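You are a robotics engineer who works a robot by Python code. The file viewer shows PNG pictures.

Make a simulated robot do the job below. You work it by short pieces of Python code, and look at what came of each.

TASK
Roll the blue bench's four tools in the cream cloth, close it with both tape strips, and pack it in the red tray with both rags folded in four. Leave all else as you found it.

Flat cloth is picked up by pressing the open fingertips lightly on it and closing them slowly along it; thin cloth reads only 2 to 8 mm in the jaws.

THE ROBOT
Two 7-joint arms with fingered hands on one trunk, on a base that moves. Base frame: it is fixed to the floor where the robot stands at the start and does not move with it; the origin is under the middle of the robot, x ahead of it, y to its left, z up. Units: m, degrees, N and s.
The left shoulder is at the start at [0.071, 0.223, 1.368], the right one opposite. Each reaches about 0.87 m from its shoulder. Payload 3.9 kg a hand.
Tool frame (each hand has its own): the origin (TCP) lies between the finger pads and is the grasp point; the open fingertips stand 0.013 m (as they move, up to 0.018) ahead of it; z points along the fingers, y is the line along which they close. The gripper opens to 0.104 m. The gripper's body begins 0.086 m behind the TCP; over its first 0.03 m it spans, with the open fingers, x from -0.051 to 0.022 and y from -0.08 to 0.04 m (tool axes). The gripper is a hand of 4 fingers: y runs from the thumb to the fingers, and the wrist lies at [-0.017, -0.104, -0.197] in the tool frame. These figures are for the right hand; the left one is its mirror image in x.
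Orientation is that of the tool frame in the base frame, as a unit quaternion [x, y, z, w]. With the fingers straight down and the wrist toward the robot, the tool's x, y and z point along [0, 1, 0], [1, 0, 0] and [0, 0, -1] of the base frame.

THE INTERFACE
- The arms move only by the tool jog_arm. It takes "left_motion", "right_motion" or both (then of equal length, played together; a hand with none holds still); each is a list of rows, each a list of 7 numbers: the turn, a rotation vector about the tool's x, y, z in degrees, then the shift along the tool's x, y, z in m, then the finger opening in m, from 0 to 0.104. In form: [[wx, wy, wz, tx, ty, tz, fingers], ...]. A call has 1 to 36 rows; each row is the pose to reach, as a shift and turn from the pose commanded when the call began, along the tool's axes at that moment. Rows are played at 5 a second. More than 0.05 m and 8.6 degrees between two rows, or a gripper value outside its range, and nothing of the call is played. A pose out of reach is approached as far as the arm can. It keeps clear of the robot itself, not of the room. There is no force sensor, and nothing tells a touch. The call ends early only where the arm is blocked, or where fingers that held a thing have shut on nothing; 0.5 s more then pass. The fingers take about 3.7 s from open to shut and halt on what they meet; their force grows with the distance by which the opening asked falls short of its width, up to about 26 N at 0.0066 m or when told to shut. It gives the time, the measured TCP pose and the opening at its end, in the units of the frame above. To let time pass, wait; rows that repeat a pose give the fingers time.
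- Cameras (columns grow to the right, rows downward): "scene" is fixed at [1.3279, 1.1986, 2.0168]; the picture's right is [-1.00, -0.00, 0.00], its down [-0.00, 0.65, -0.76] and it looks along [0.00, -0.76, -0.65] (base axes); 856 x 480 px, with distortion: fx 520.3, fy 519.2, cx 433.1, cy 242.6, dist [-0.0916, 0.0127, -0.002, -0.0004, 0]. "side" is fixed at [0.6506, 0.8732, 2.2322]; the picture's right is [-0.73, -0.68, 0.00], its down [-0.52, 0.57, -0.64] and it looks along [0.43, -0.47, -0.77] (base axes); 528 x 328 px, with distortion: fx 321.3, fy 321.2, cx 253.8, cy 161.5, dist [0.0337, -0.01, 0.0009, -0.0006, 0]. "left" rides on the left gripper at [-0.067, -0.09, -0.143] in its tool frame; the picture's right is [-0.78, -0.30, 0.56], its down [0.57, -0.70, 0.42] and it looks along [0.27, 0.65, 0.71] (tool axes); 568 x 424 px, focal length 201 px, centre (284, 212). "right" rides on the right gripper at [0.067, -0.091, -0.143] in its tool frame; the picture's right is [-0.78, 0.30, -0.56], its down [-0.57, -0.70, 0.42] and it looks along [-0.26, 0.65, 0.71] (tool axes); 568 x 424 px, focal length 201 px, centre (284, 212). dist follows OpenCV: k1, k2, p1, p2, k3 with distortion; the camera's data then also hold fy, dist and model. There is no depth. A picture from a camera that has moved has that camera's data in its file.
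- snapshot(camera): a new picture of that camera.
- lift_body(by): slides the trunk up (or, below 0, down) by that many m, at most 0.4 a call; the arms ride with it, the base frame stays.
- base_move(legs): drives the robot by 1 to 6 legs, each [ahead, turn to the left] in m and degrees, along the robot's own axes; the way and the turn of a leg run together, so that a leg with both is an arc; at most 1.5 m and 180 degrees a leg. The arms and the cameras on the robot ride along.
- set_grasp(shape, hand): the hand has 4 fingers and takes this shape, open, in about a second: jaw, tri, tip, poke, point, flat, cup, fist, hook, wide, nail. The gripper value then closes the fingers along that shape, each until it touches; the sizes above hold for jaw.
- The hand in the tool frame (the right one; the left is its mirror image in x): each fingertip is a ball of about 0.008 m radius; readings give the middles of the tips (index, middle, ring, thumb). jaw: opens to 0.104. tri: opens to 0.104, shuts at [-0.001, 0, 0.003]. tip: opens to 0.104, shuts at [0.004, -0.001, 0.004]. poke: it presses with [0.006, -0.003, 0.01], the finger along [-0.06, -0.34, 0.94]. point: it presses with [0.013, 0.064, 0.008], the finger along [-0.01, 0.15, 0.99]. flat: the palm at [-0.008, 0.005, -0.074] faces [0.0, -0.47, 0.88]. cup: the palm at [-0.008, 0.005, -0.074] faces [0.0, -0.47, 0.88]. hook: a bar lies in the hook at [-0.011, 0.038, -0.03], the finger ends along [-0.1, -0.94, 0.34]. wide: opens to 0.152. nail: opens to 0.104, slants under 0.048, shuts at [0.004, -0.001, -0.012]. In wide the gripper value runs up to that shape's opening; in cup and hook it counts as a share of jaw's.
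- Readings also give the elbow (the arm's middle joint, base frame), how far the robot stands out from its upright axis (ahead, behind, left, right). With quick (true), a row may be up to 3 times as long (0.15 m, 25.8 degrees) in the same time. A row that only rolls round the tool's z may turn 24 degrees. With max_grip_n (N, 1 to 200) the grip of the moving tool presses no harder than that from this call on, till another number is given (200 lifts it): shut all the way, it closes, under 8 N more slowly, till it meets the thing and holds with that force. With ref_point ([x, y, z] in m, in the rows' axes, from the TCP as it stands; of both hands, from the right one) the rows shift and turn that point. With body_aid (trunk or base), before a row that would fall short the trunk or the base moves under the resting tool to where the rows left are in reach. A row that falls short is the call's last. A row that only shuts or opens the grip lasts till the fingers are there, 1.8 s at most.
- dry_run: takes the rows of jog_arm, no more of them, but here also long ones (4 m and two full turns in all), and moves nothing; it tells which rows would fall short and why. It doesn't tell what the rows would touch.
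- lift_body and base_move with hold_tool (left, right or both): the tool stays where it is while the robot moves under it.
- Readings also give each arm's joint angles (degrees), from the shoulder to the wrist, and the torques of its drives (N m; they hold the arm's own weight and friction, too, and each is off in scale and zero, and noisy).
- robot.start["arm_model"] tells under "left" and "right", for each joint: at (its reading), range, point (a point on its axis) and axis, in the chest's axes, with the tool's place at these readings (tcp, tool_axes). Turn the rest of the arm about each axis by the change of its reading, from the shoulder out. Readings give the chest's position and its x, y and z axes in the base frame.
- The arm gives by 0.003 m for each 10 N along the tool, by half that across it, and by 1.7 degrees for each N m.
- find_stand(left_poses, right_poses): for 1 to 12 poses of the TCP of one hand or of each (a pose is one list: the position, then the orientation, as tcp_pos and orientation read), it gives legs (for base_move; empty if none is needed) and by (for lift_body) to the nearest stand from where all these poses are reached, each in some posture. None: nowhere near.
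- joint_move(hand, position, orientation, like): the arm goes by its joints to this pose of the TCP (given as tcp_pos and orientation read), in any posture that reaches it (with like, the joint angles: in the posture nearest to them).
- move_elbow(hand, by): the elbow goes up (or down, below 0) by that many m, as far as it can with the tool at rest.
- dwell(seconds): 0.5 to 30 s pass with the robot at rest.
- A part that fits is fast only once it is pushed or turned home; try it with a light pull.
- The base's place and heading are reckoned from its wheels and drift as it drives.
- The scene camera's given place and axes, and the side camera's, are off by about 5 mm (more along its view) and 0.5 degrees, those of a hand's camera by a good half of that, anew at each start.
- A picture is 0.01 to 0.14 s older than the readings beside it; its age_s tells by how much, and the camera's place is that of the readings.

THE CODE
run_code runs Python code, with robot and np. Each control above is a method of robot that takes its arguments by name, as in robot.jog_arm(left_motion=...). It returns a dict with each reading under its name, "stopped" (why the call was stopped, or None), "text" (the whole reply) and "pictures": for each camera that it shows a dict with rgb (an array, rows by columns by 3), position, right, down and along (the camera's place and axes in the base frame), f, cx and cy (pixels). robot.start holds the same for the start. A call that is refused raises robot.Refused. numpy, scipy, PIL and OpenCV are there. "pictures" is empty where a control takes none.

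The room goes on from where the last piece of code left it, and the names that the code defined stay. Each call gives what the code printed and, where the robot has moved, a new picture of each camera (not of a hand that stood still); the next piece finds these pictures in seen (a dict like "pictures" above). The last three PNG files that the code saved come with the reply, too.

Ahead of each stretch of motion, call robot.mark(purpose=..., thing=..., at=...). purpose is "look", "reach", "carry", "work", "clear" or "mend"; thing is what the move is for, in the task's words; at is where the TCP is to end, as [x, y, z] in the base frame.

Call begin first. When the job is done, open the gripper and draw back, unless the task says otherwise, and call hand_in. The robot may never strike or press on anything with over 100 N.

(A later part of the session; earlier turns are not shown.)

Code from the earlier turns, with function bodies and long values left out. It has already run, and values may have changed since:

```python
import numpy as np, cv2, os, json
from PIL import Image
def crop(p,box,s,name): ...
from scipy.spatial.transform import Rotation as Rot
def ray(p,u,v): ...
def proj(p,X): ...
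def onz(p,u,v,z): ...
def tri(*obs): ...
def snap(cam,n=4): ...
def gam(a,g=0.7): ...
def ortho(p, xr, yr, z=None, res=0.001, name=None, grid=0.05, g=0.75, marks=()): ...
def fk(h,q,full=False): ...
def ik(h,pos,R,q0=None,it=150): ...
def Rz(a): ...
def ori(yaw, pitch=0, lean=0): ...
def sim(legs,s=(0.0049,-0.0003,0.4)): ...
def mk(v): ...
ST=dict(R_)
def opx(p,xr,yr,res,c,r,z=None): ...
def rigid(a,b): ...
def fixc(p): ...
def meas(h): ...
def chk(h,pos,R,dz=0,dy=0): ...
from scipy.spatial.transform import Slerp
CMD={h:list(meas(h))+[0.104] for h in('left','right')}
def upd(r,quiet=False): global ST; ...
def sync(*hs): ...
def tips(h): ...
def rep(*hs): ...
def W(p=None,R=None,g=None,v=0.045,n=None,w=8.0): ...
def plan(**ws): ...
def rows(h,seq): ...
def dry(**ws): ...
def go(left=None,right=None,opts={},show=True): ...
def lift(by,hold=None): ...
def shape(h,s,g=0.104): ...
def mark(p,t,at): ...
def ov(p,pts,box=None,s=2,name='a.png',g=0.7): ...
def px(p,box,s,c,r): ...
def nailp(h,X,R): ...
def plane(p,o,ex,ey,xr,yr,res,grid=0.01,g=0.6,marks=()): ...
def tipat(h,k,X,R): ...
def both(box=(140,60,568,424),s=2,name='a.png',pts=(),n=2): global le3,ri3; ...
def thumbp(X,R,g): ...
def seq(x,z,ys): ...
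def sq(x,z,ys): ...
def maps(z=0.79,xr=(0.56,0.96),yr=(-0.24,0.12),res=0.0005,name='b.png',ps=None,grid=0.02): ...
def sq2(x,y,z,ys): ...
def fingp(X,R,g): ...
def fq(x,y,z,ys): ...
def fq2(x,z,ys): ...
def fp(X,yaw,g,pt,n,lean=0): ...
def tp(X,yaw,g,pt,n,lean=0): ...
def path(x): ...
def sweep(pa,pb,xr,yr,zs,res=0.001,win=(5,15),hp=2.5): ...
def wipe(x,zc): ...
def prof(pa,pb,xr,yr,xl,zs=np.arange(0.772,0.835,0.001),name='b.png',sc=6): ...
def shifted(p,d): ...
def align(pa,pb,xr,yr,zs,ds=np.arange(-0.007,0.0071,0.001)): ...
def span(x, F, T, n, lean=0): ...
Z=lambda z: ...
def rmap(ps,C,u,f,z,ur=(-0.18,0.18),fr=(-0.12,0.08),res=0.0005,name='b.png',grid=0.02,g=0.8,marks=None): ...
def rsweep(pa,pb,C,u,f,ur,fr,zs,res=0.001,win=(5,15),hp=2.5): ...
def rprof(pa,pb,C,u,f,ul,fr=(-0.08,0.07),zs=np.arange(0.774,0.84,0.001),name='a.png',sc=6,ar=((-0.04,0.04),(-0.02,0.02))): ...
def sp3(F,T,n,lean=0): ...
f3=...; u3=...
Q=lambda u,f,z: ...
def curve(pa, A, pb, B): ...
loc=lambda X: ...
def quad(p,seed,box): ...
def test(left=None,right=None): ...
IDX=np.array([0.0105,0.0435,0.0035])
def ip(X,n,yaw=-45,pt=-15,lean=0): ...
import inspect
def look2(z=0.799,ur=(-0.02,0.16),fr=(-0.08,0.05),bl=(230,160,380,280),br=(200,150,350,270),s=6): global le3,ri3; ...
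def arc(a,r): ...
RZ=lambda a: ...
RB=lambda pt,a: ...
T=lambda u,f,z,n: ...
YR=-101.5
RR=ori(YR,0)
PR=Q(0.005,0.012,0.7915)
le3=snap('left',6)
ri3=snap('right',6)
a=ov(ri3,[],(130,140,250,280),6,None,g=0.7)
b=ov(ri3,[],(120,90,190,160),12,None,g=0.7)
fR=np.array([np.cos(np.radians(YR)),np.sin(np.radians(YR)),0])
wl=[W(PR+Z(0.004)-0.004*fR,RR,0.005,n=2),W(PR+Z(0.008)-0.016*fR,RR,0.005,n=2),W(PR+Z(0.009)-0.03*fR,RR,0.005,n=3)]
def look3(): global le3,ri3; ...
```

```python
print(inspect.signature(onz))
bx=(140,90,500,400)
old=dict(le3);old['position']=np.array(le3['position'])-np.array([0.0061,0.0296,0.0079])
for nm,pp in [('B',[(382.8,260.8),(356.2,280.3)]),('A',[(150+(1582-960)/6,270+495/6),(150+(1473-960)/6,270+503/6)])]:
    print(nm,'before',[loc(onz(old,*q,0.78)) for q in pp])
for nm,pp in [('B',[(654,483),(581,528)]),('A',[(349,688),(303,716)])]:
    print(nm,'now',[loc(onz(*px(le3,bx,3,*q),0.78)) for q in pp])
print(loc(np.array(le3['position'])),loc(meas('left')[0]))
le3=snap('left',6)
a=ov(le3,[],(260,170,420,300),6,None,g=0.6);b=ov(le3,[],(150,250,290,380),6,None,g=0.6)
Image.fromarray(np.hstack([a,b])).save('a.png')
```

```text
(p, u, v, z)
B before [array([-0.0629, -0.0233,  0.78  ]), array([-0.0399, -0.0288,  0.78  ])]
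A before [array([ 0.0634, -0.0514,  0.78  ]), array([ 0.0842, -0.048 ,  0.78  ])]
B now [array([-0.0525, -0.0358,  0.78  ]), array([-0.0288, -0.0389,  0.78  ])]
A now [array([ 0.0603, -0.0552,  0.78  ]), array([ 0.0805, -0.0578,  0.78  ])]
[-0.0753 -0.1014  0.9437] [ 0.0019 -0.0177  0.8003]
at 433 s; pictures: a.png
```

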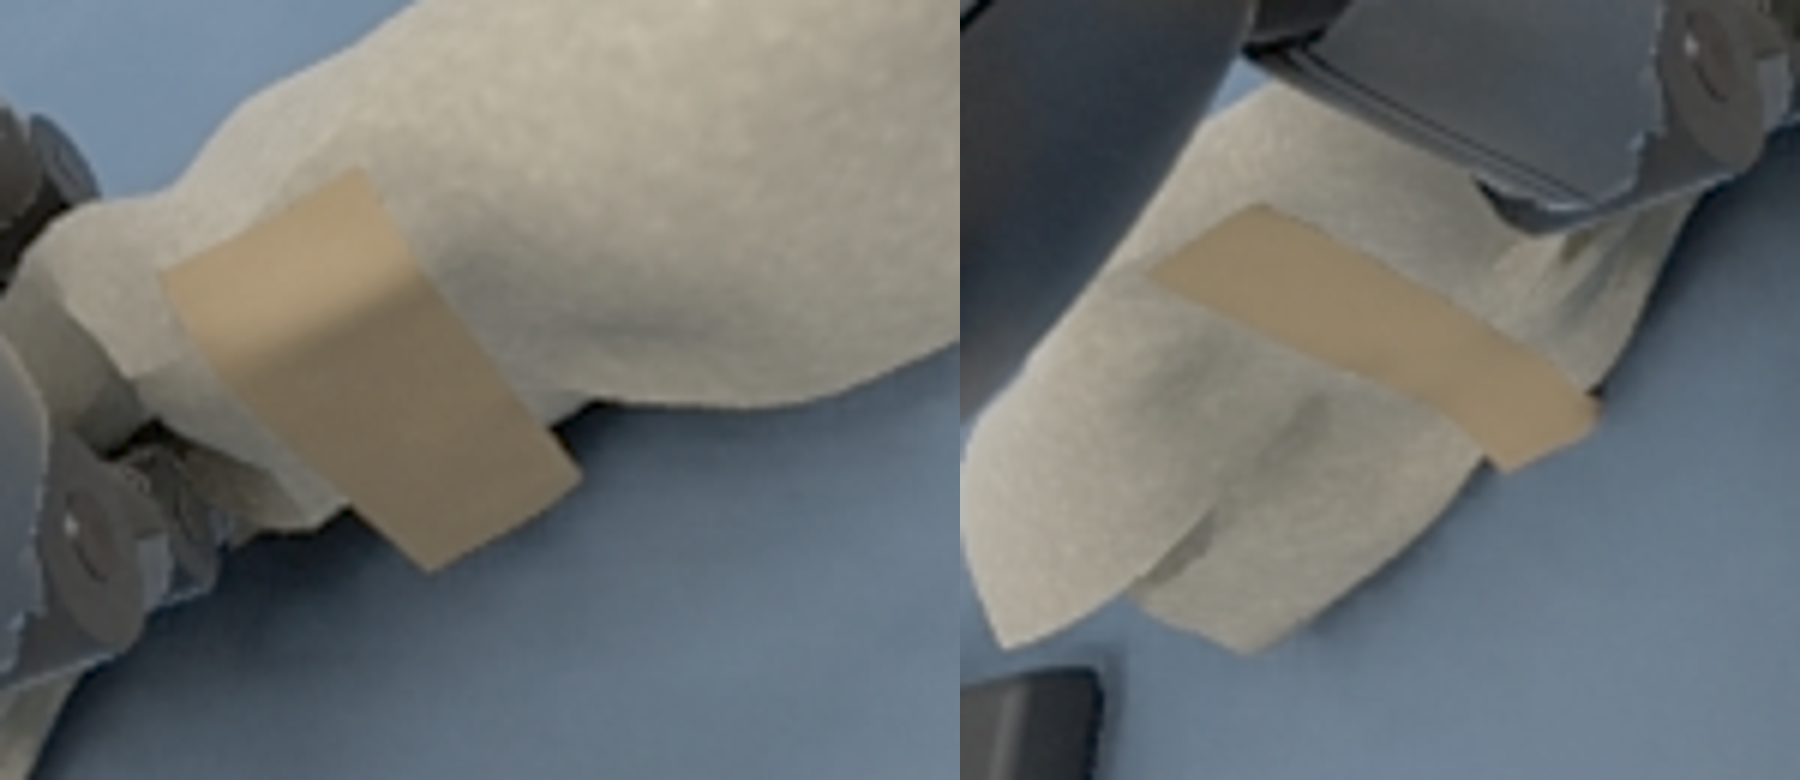

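```python
P1=PR-0.03*fR
mark('carry','tool roll',P1+Z(0.06))
wl=[W(P1+Z(0.010),RR,0.0,n=3),W(P1+Z(0.025),RR,0.0,n=3),W(P1+Z(0.055),RR,0.0,n=4)]
if test(left=wl): go(left=wl,opts=dict(max_grip_n=20))
look3()
```

```text
ok
left joints allow a turn about the tool's z of: [180.0, -10.0]
left p [ 0.7186 -0.0043  0.8467] err mm [-0.4 -0.7  0.2] deg [-0.5  0.   0.1] gap 0.0072 
   q [14.1, 1.6, -64.2, 93.8, -17.9, -76.2, 57.0] tq [7.83, -7.83, 2.71, 7.44, -1.25, 0.45, 0.03] elb [1.0421, 0.285, 0.9951] 
   tips [[0.709, -0.0118, 0.8432], [0.7275, -0.0163, 0.8444], [0.7465, -0.0187, 0.8459], [0.7199, 0.0008, 0.8467]]
chest [0.8338, 0.4282, 1.2731] t 435.7
at 437 s; pictures: scene, left, side, a.png
```

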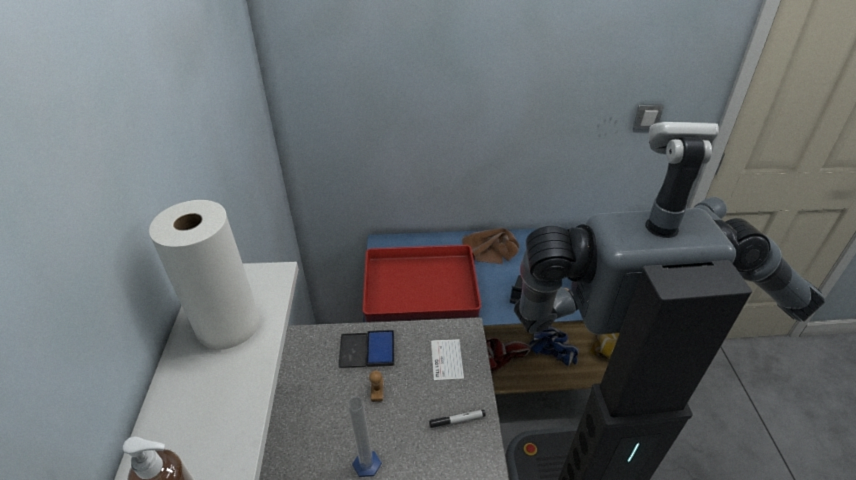

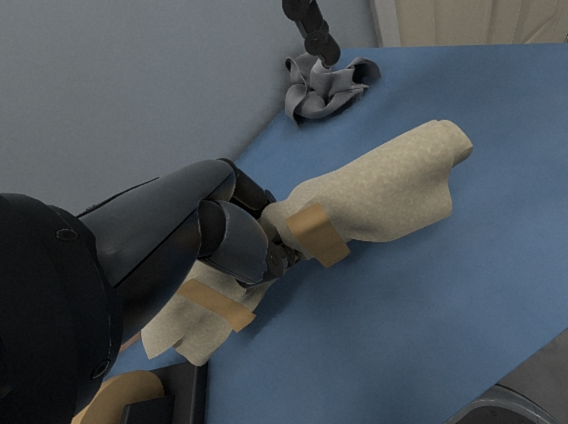

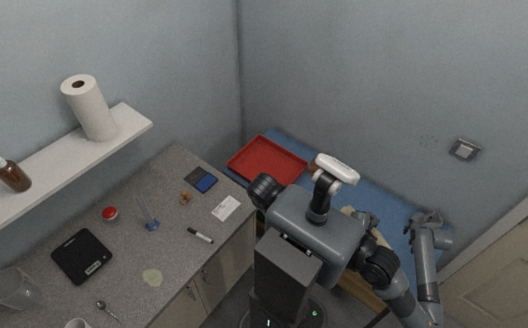

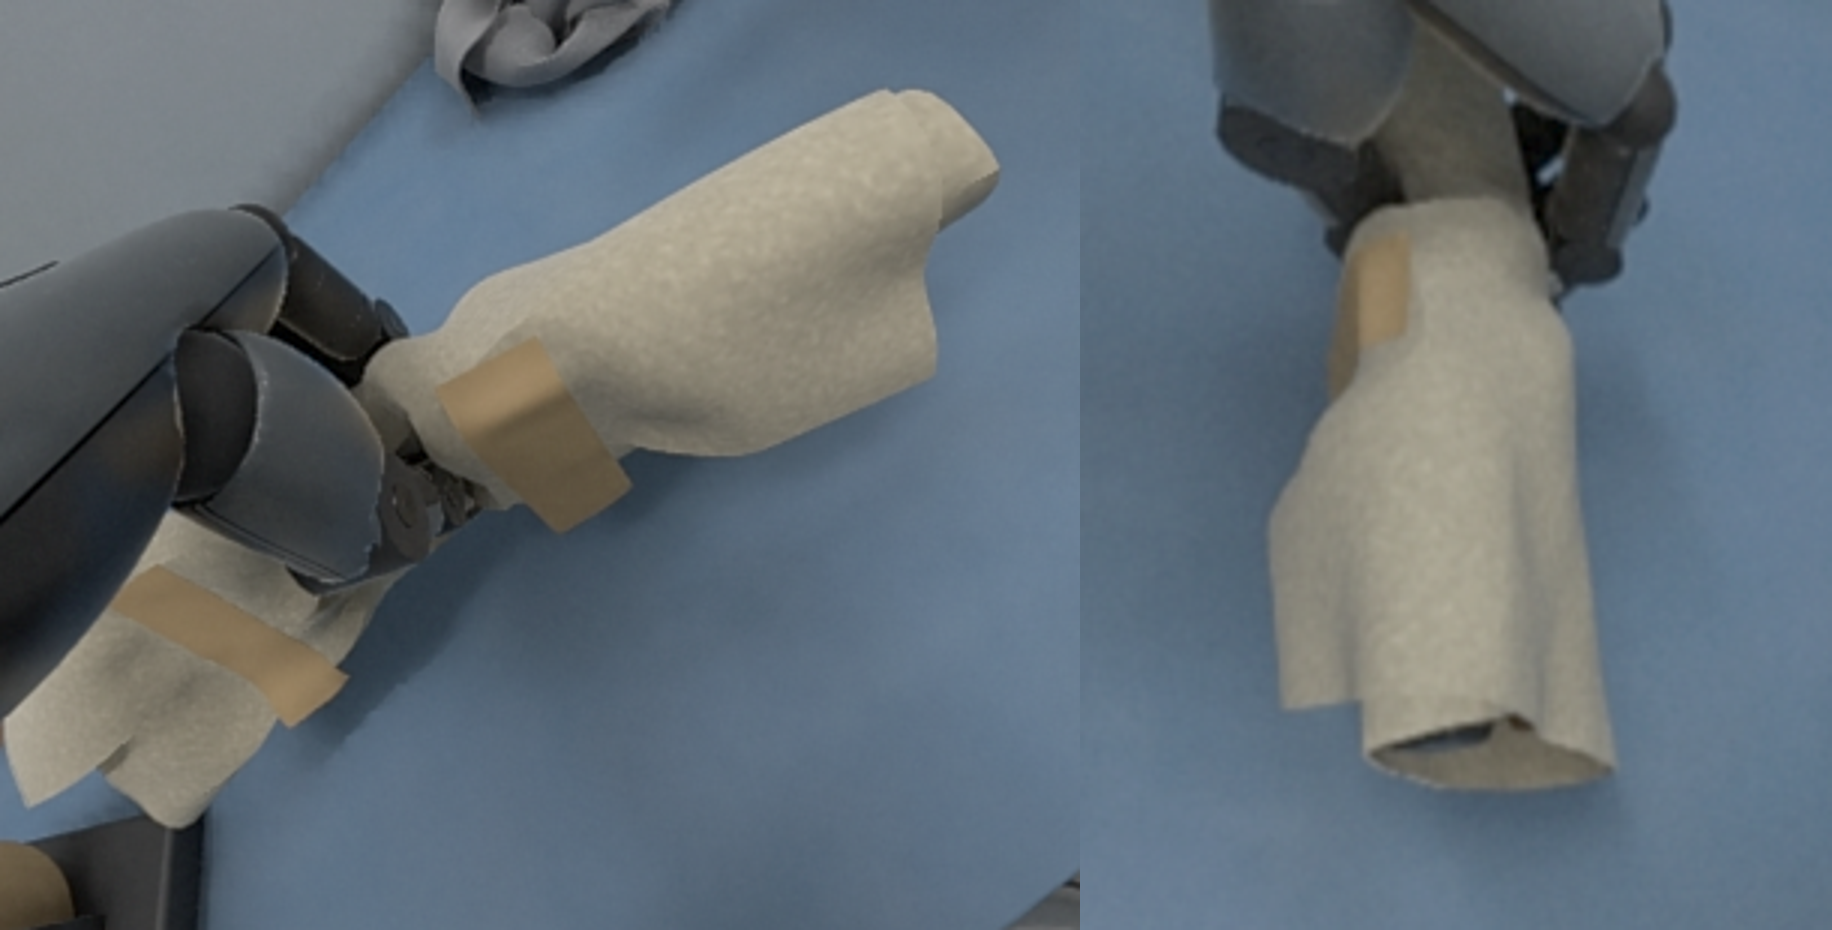

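```python
le3=snap('left',6);ri3=snap('right',6)
bx=(140,90,500,400);b2=(90,80,260,290);s2=930/210
for nm,a,b in [('end near',(997,165),(1365-1080,752)),('flap corner',(935,372),(1283-1080,708)),('B top r',(533,338),(1408-1080,335)),('B top l',(438,390),(1408-1080,235))]:
    r=tri(px(le3,bx,3,*a),px(ri3,b2,s2,*b));print(nm,loc(r[0]),r[1])
print(loc(meas('left')[0]),loc(np.array(ri3['position'])))
sc=snap('scene',6);si=snap('side',8)
a=np.array(Image.fromarray(gam(sc['rgb'],0.7)[250:340,500:600]).resize((900,810),Image.BICUBIC));b=np.array(Image.fromarray(gam(si['rgb'],0.7)[190:280,330:430]).resize((900,810),Image.BICUBIC))
Image.fromarray(np.hstack([a,b])).save('b.png')
a=ov(le3,[],(260,170,420,300),6,None,g=0.6);b=ov(le3,[],(150,250,290,380),6,None,g=0.6)
Image.fromarray(np.hstack([a,b])).save('a.png')
```

```text
end near [-0.1324 -0.0345  0.8833] [0.0008, 0.0008]
flap corner [-0.1148 -0.048   0.8491] [0.0005, 0.0005]
B top r [-0.0549 -0.0291  0.8997] [0.0, 0.0]
B top l [-0.0329 -0.0292  0.9015] [0.0005, 0.0005]
[ 0.0014 -0.017   0.8467] [-0.1736 -0.0408  1.0706]
at 438 s; pictures: b.png, a.png
```

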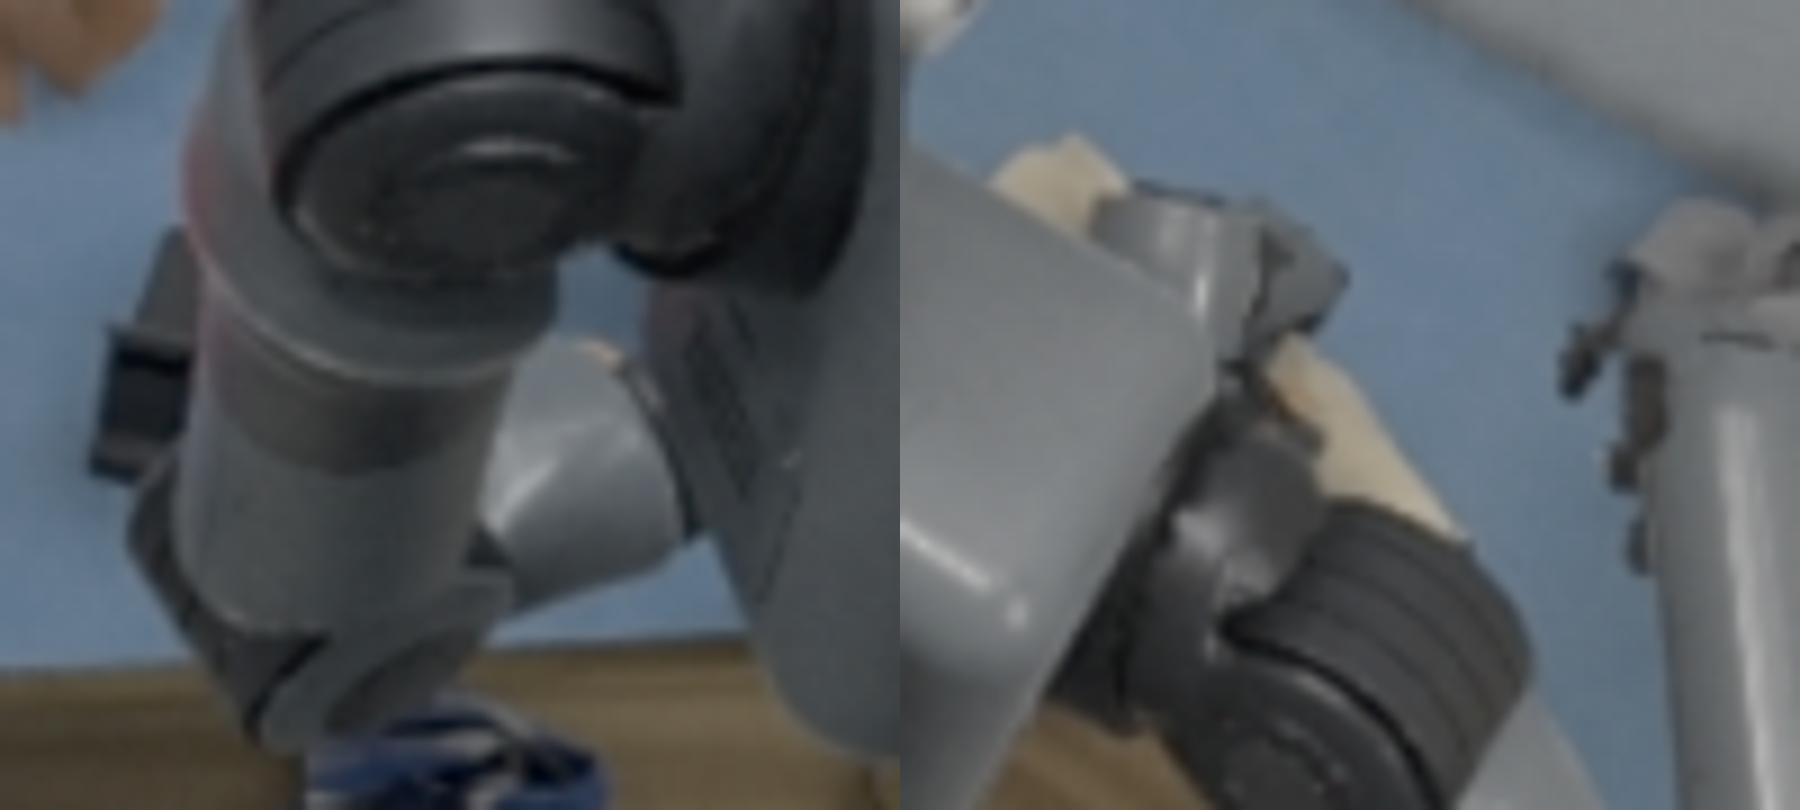

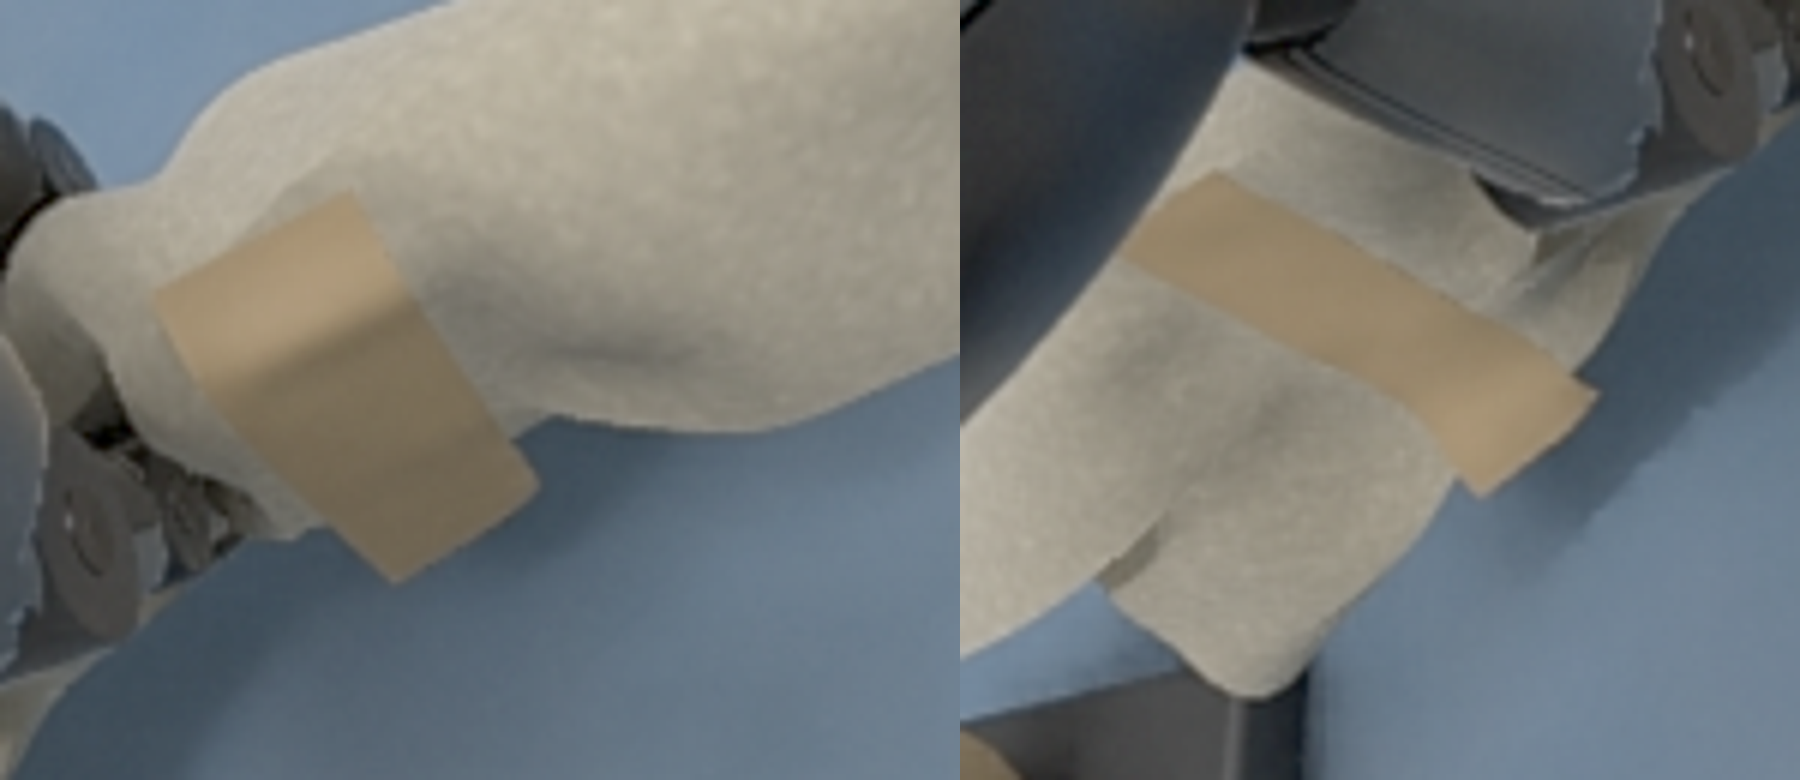

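```python
bq=(260,170,420,300)
for nm,q in [('end r',(538,485)),('end l',(397,585)),('seam r',(500,410)),('bottom r',(513,440)),('bottom l',(330,528)),('bend r',(420,295))]:
    print(nm,[loc(onz(*px(le3,bq,6,*q),z)).tolist() for z in (0.838,0.846,0.854,0.862,0.89)])
def ipc(X,n,yaw=-62,pt=52,g=0.012):
    R=ori(yaw,pt);return W(np.array(X)-R@np.array([0.007,0.008+g/2,0.004]),R,g,n=n)
for yw,pt in [(-62,52),(-70,50),(-55,50),(-45,50)]:
    w_=ipc(Q(-0.046,-0.05,0.85),1,yw,pt);print(yw,pt,chk('right',w_['p'],w_['R']))
    print(test(right=[W(np.array([0.55,0.05,0.91]),ori(yw+5,20),0.03),ipc(Q(-0.06,-0.085,0.86),1,yw,pt),ipc(Q(-0.046,-0.05,0.85),1,yw,pt),ipc(Q(-0.046,-0.015,0.84),1,yw,pt)]))
```

```text
end r [[-0.049, -0.037, 0.838], [-0.0504, -0.0404, 0.846], [-0.0519, -0.0437, 0.854], [-0.0533, -0.0471, 0.862], [-0.0582, -0.0588, 0.89]]
end l [[-0.0265, -0.0413, 0.838], [-0.0291, -0.0445, 0.846], [-0.0317, -0.0476, 0.854], [-0.0343, -0.0507, 0.862], [-0.0435, -0.0617, 0.89]]
seam r [[-0.0486, -0.0252, 0.838], [-0.05, -0.0292, 0.846], [-0.0514, -0.0332, 0.854], [-0.0529, -0.0372, 0.862], [-0.0579, -0.0511, 0.89]]
bottom r [[-0.0485, -0.0299, 0.838], [-0.0499, -0.0337, 0.846], [-0.0514, -0.0374, 0.854], [-0.0528, -0.0411, 0.862], [-0.0579, -0.0542, 0.89]]
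bottom l [[-0.02, -0.0299, 0.838], [-0.023, -0.0336, 0.846], [-0.0259, -0.0374, 0.854], [-0.0289, -0.0411, 0.862], [-0.0392, -0.0542, 0.89]]
bend r [[-0.0449, -0.003, 0.838], [-0.0465, -0.0082, 0.846], [-0.0481, -0.0133, 0.854], [-0.0498, -0.0185, 0.862], [-0.0555, -0.0365, 0.89]]
-62 52 (array([-32.,  50., -38., 118.,  49.,  33., -28.]), 0.0, array([0.41, 0.46, 1.1 ]))
ok
True
-70 50 (array([-43.,  31., -28., 118.,  32.,  23., -24.]), 0.0, array([0.49, 0.53, 1.08]))
ok
True
-55 50 (array([-22.,  63., -47., 119.,  57.,  37., -29.]), 0.0, array([0.37, 0.41, 1.13]))
ok
True
-45 50 (array([ -37.,   17.,    4.,  114.,  115.,  -49., -101.]), 0.0, array([0.53, 0.5 , 1.04]))
ok
True
at 438 s; pictures: scene, side
```

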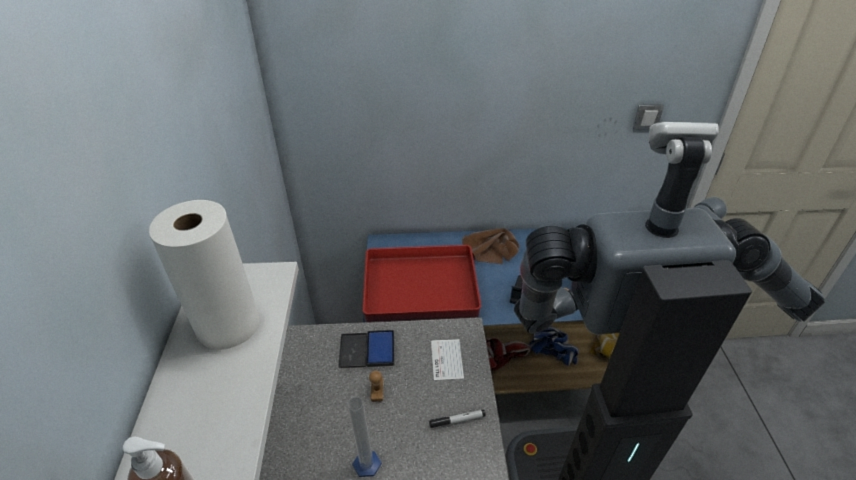

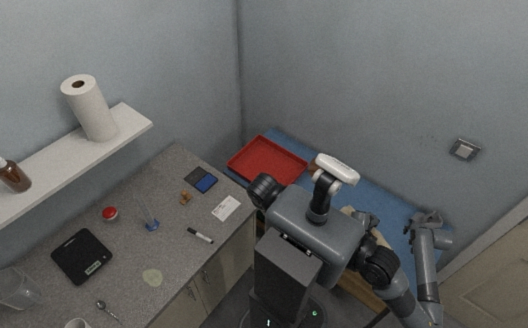

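```python
def frame(y,z):
    y=y[0]*u3+y[1]*f3+Z(y[2]);y/=np.linalg.norm(y);z=z[0]*u3+z[1]*f3+Z(z[2]);z=z-(z@y)*y;z/=np.linalg.norm(z);return np.c_[np.cross(y,z),y,z]
def thR(X,R,g,n): return W(thumbp(X,R,g),R,g,n=n)
PL=CMD['left'][0].copy();PLu=PL+Z(0.043)
for yv,zv in [((-0.2,0.25,0.95),(0.55,0.83,0)),((-0.3,0.4,0.87),(0.5,0.83,0)),((-0.15,0.45,0.88),(0.6,0.8,0)),((-0.45,0.4,0.8),(0.5,0.83,0))]:
    RP=frame(np.array(yv),np.array(zv));print(yv,zv,np.degrees(Rot.from_matrix(RP@CMD['right'][1].T).magnitude()))
    wr=[W(np.array([0.54,0.06,0.93]),Slerp([0,1],Rot.from_matrix([CMD['right'][1],RP]))(0.6).as_matrix(),0.075),thR(Q(-0.085,-0.105,0.885),RP,0.075,1),thR(Q(-0.05,-0.06,0.886),RP,0.075,1),thR(Q(-0.043,-0.02,0.882),RP,0.075,1)]
    print(chk('right',wr[-1]['p'],RP),'index',loc(wr[-1]['p']+RP@IDX),'knuckle',loc(wr[-1]['p']+RP@np.array([0.012,0.04,-0.07])))
    test(left=[W(PLu,RR,0.0),W(),W(),W()],right=wr)
```

```text
(-0.2, 0.25, 0.95) (0.55, 0.83, 0) 95.28037630196494
(array([-28.,  31., -38., 106.,  40.,  64., -14.]), 0.0, array([0.48, 0.46, 1.04])) index [-0.0521 -0.0029  0.9695] knuckle [-0.0925 -0.0643  0.9735]
ok
(-0.3, 0.4, 0.87) (0.5, 0.83, 0) 94.97417077853278
(array([-32.,  27., -34., 111.,  44.,  55.,  -9.]), 0.0, array([0.5 , 0.48, 1.04])) index [-0.0614  0.0111  0.964 ] knuckle [-0.102  -0.0495  0.9738]
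ok
(-0.15, 0.45, 0.88) (0.6, 0.8, 0) 86.71148872719868
(array([-29.,  39., -36., 115.,  50.,  51., -12.]), 0.0, array([0.45, 0.46, 1.06])) index [-0.0483  0.0147  0.9645] knuckle [-0.0956 -0.0395  0.9801]
ok
(-0.45, 0.4, 0.8) (0.5, 0.83, 0) 102.5955853375094
(array([-31.,  25., -35., 108.,  46.,  60.,  -4.]), 0.0, array([0.51, 0.48, 1.03])) index [-0.0755  0.0116  0.9593] knuckle [-0.1147 -0.0505  0.9639]
ok
at 438 s; pictures: scene, side
```

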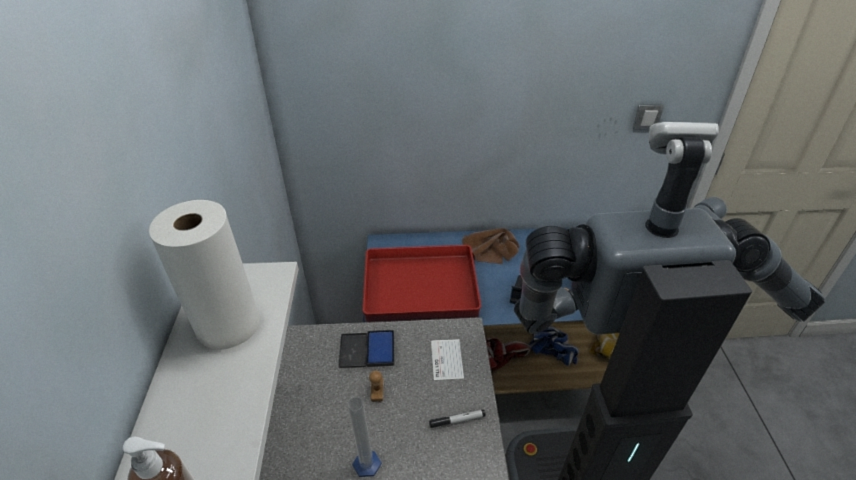

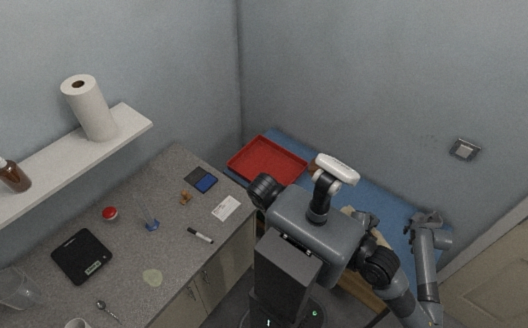

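```python
shape('right','jaw')
RP=frame(np.array([-0.27,0.42,0.87]),np.array([0.52,0.83,0]))
SL=Slerp([0,1],Rot.from_matrix([CMD['right'][1],RP]))
wr=[W(Q(-0.215,0.02,0.93),SL(0.2).as_matrix(),0.09,n=3),W(Q(-0.20,-0.085,0.93),SL(0.6).as_matrix(),0.085,n=5),thR(Q(-0.09,-0.115,0.886),RP,0.085,5),thR(Q(-0.06,-0.075,0.886),RP,0.085,2)]
wl=[W(PL+Z(0.015),RR,0.0),W(PLu,RR,0.0),W(),W()]
mark('reach','second tape strip: its loose end',wr[-1]['p'])
if test(left=wl,right=wr): go(left=wl,right=wr)
le3=snap('left',4);ri3=snap('right',4)
Image.fromarray(np.hstack([ov(le3,[],(230,130,480,380),3.6,None,g=0.7),ov(ri3,[],(140,110,390,360),3.6,None,g=0.6)])).save('a.png')
```

```text
right hand would fall short: row 13 (row 13: the arm would meet the robot's body; short by 0.009 m and 4.0 degrees; another posture of the arm reaches the last pose; with body_aid the robot looks for a place from which the rows are in reach)
at 440 s; pictures: scene, right, side, a.png
```

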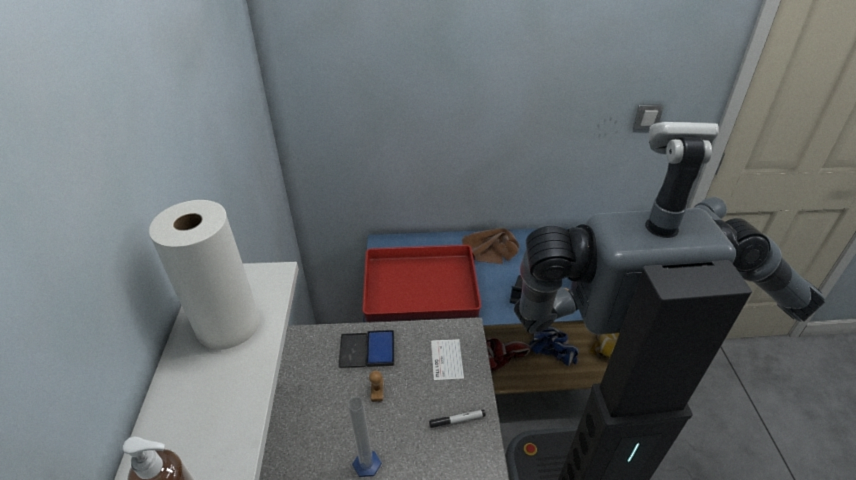

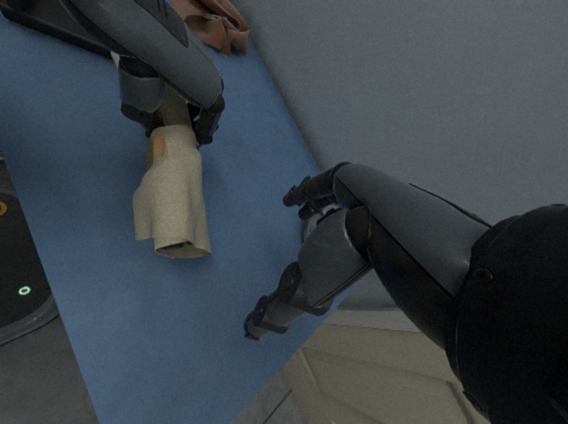

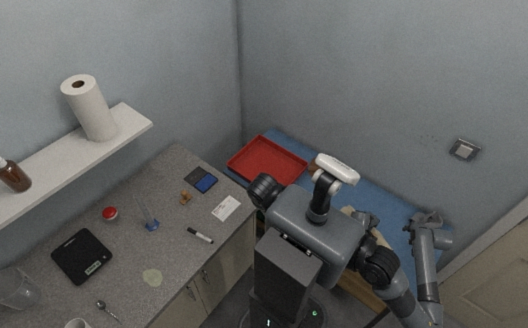

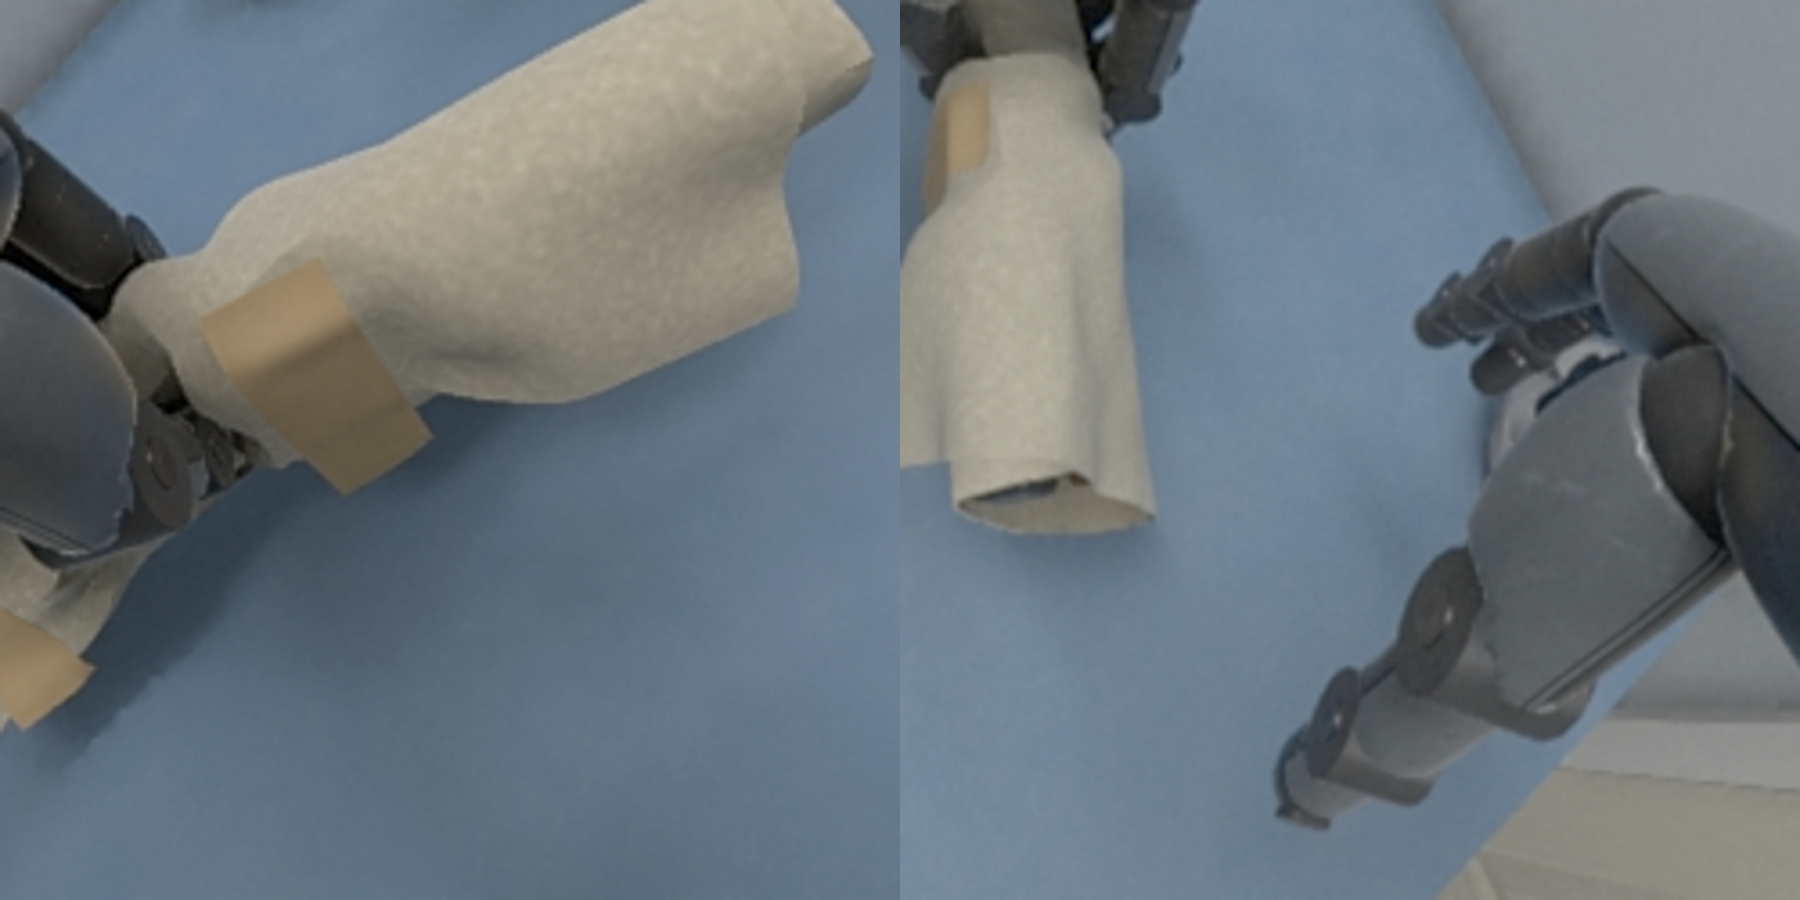

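```python
DF=0.04;PLu=PL+Z(0.043)+DF*f3
wr=[W(Q(-0.215,0.04,0.93),SL(0.2).as_matrix(),0.09,n=3),W(Q(-0.20,-0.045,0.93),SL(0.6).as_matrix(),0.085,n=5),thR(Q(-0.09,-0.105+DF,0.886),RP,0.085,5),thR(Q(-0.06,-0.075+DF,0.886),RP,0.085,2)]
wl=[W(PL+Z(0.012),RR,0.0),W(PL+Z(0.035)+0.03*f3,RR,0.0),W(PLu,RR,0.0),W()]
mark('reach','second tape strip: its loose end',wr[-1]['p'])
if test(left=wl,right=wr):
    go(left=wl,right=wr)
    le3=snap('left',4);ri3=snap('right',4)
    Image.fromarray(np.hstack([ov(le3,[],(230,130,480,380),3.6,None,g=0.7),ov(ri3,[],(140,110,390,360),3.6,None,g=0.6)])).save('a.png')
```

```text
ok
left joints allow a turn about the tool's z of: [160.0, -20.0]|right joints allow a turn about the tool's z of: [10.0, -360.0]
left p [ 0.707  -0.0413  0.8899] err mm [0.3 0.3 0.4] deg [-0.5  0.  -0.2] gap 0.0072 
   q [27.9, 3.2, -64.9, 93.7, -6.0, -81.3, 60.8] tq [9.59, -5.6, 4.71, 7.42, -1.35, 0.47, 0.04] elb [1.045, 0.219, 1.0209] 
   tips [[0.6974, -0.0487, 0.8864], [0.7158, -0.0534, 0.8876], [0.7348, -0.0559, 0.8891], [0.7084, -0.0362, 0.8899]]
right p [0.6455 0.0201 0.9304] err mm [0.2 1.4 0. ] deg [-0.  -0.   0.3] gap 0.0842 
   q [-44.1, -1.6, 3.5, 110.0, 163.6, -46.4, -127.7] tq [-1.24, 0.72, 0.31, 7.95, 0.84, -0.89, 0.03] elb [0.6301, 0.532, 1.0429] 
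   tips [[0.6371, 0.0027, 0.9782], [0.6184, -0.0017, 0.9672], [0.5972, -0.0033, 0.9575], [0.6659, 0.0334, 0.8854]]
chest [0.834, 0.4286, 1.2728] t 444.9
at 446 s; pictures: scene, right, left, side, a.png
```

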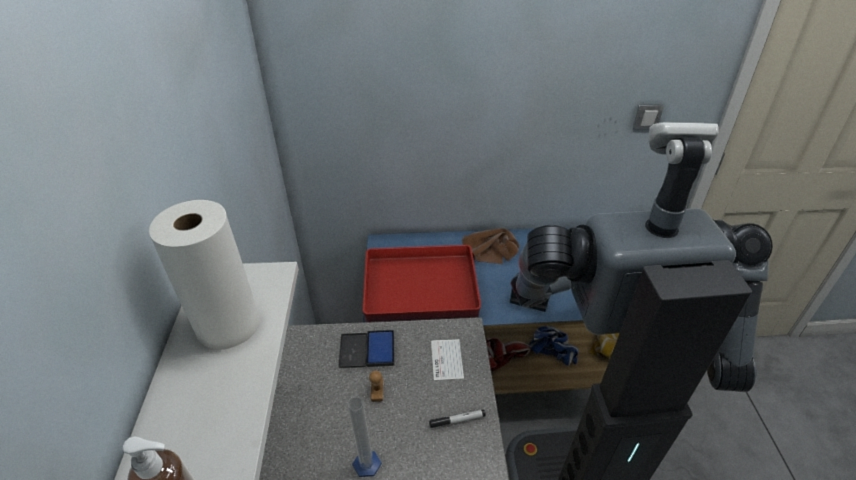

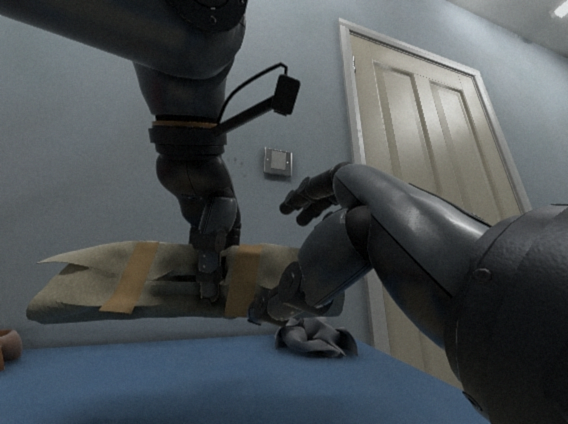

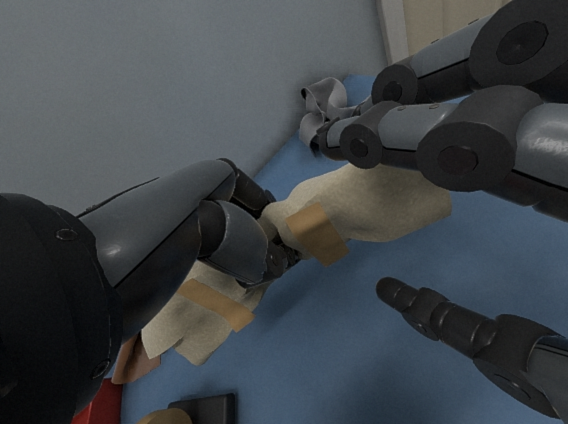

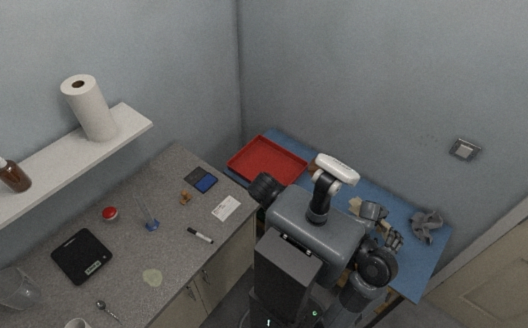

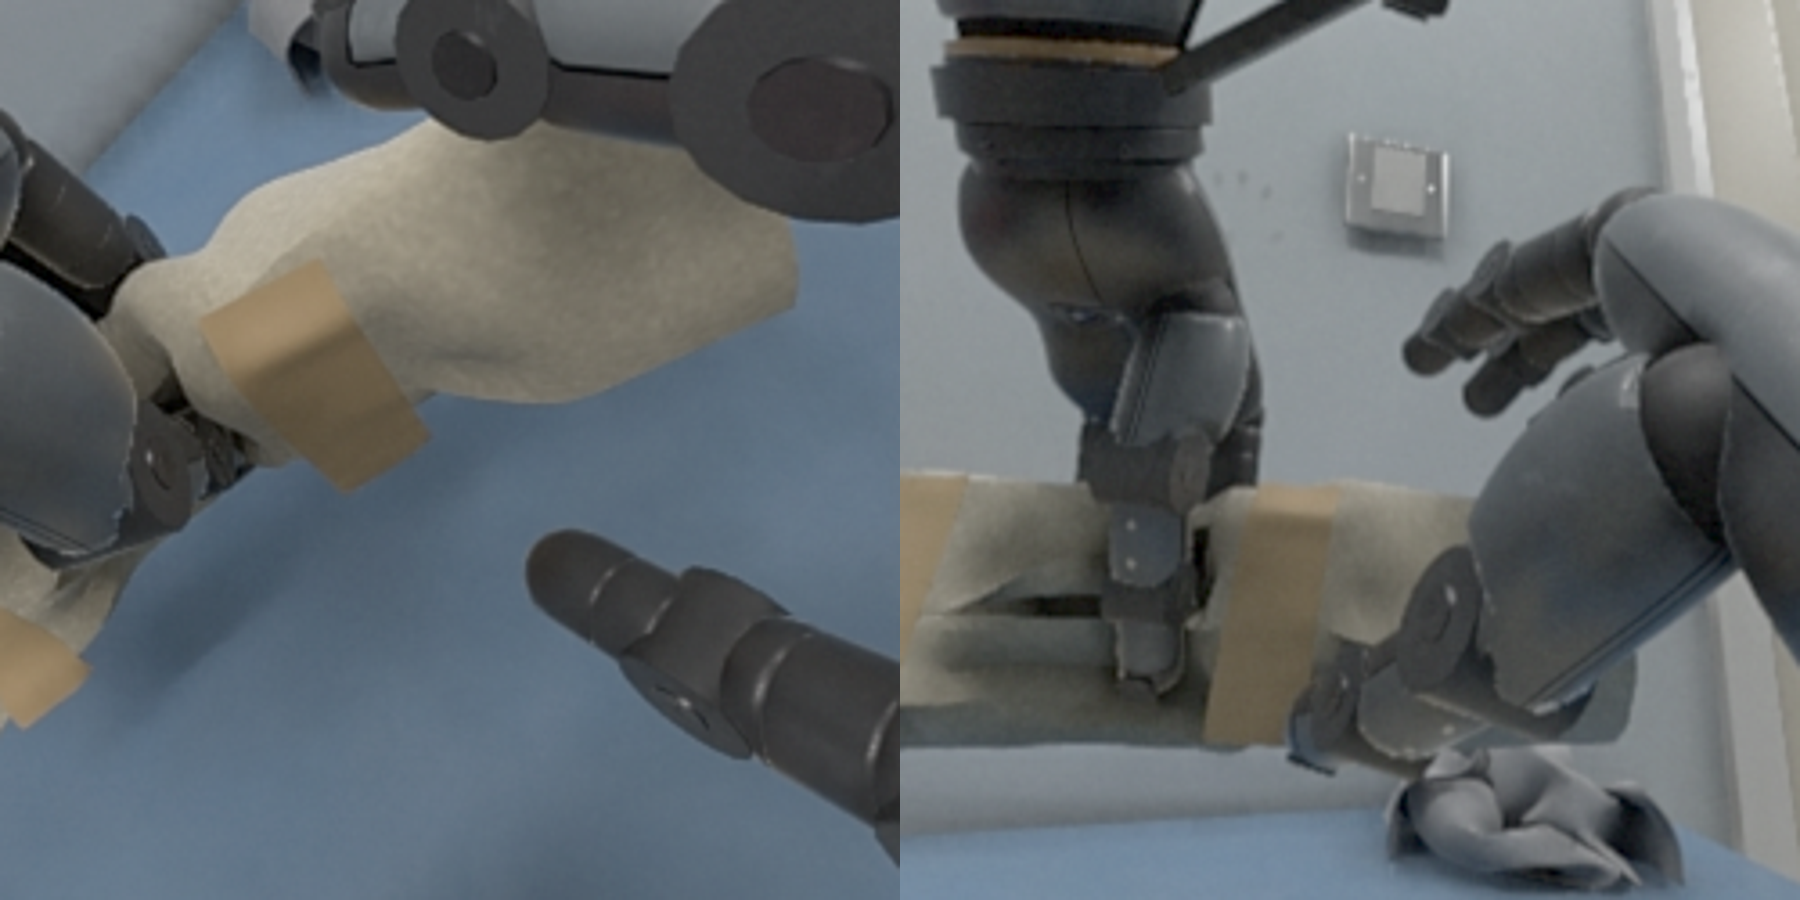

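```python
le3=snap('left',6);ri3=snap('right',8)
ov(ri3,[],(15,225,355,345),5.3,'a.png',g=0.5)
bl=(230,130,480,380);br=(140,110,390,360)
r=tri(px(le3,bl,3.6,346,492),px(ri3,br,3.6,1203-900,742));print(loc(r[0]),r[1])
print(loc(np.array(ri3['position'])),[loc(t) for t in tips('right')],[loc(t) for t in tips('left')])
```

```text
[-0.0234  0.0002  0.8759] [0.0014, 0.0014]
[-0.0882 -0.1968  0.9102] [array([-0.0783,  0.0015,  0.9782]), array([-0.0947,  0.0115,  0.9672]), array([-0.1143,  0.0196,  0.9575]), array([-0.0603, -0.0365,  0.8854])] [array([-0.005 ,  0.0318,  0.8864]), array([0.014 , 0.0305, 0.8876]), array([0.0328, 0.027 , 0.8891]), array([0.0015, 0.0165, 0.8899])]
at 446 s; pictures: a.png
```

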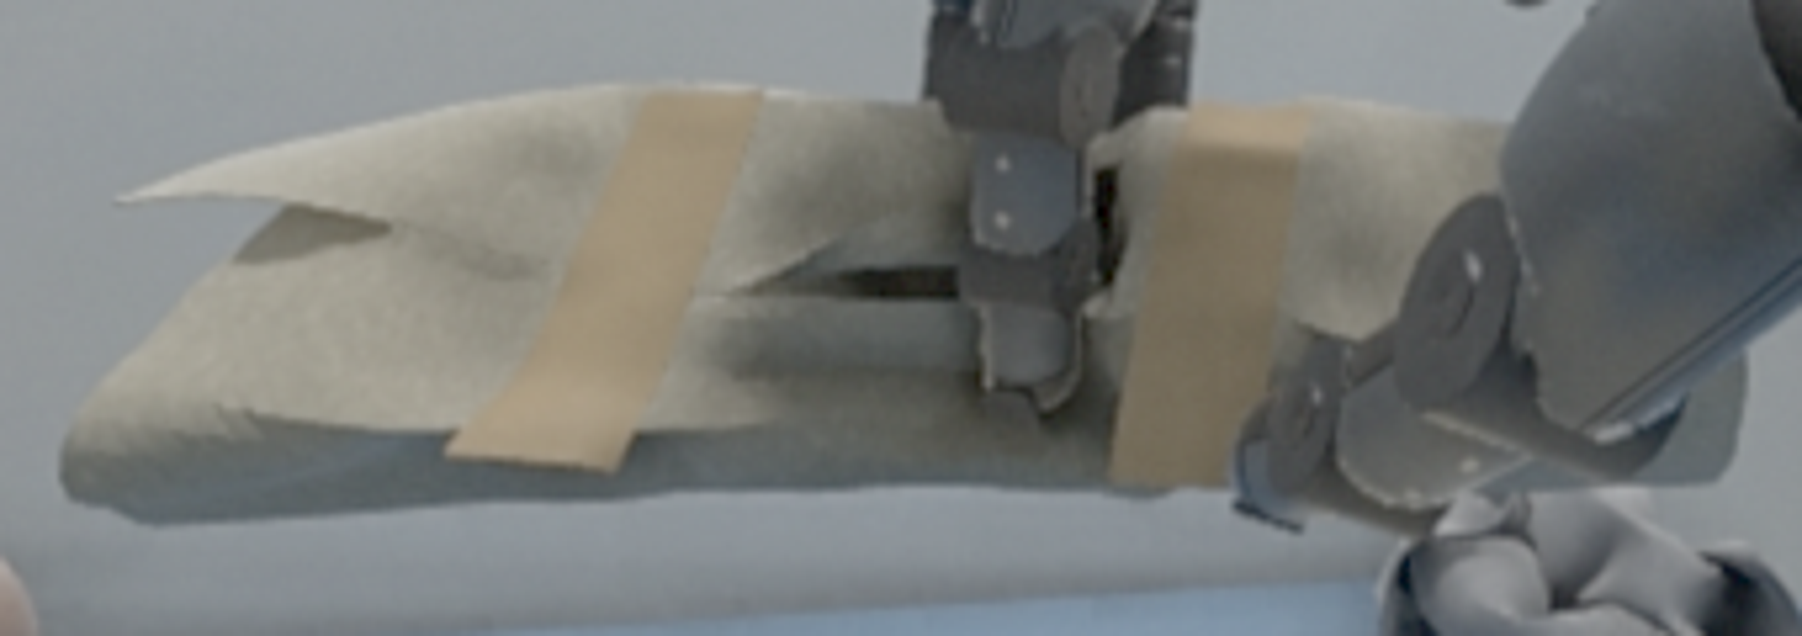

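```python
mark('work','second tape strip: press its end onto the roll',Q(-0.045,0.025,0.908))
wr=[thR(Q(-0.039,-0.012,0.889),RP,0.085,2),thR(Q(-0.036,0.003,0.887),RP,0.075,3),thR(Q(-0.036,0.014,0.882),RP,0.058,3),thR(Q(-0.036,0.018,0.883),RP,0.04,3),W(n=2)]
if test(right=wr): go(right=wr,opts=dict(max_grip_n=8))
le3=snap('left',4);ri3=snap('right',4)
Image.fromarray(np.hstack([ov(le3,[],(230,130,480,380),3.6,None,g=0.7),ov(ri3,[],(140,110,390,360),3.6,None,g=0.5)])).save('a.png')
print([loc(t) for t in tips('right')],ST['left_finger_gap'])
```

```text
ok
STOPPED stopped in row 13 (right hand): the held thing left the tool; the commanded pose is now the measured one
right joints allow a turn about the tool's z of: [10.0, -360.0]|stopped in row 13 (right hand): the held thing left the tool; the commanded pose is now the measured one
right p [ 0.6608 -0.0313  0.908 ] err mm [0.4 0.7 0.2] deg [0.1 0.  0.3] gap 0.0396 
   q [-33.5, -2.4, 3.8, 100.8, 163.6, -44.9, -130.9] tq [1.33, 0.2, -0.15, 7.38, 0.94, -0.92, -0.01] elb [0.628, 0.4862, 1.015] 
   tips [[0.6595, -0.0416, 0.9355], [0.6425, -0.0465, 0.9265], [0.6224, -0.047, 0.9171], [0.6725, -0.0247, 0.8817]]
chest [0.8339, 0.4282, 1.2734] t 449.3
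resynced
[array([-0.0432,  0.0368,  0.9355]), array([-0.0579,  0.0466,  0.9265]), array([-0.0769,  0.0534,  0.9171]), array([-0.0361,  0.0167,  0.8817])] 0.0072
at 450 s; pictures: scene, right, side, a.png
```

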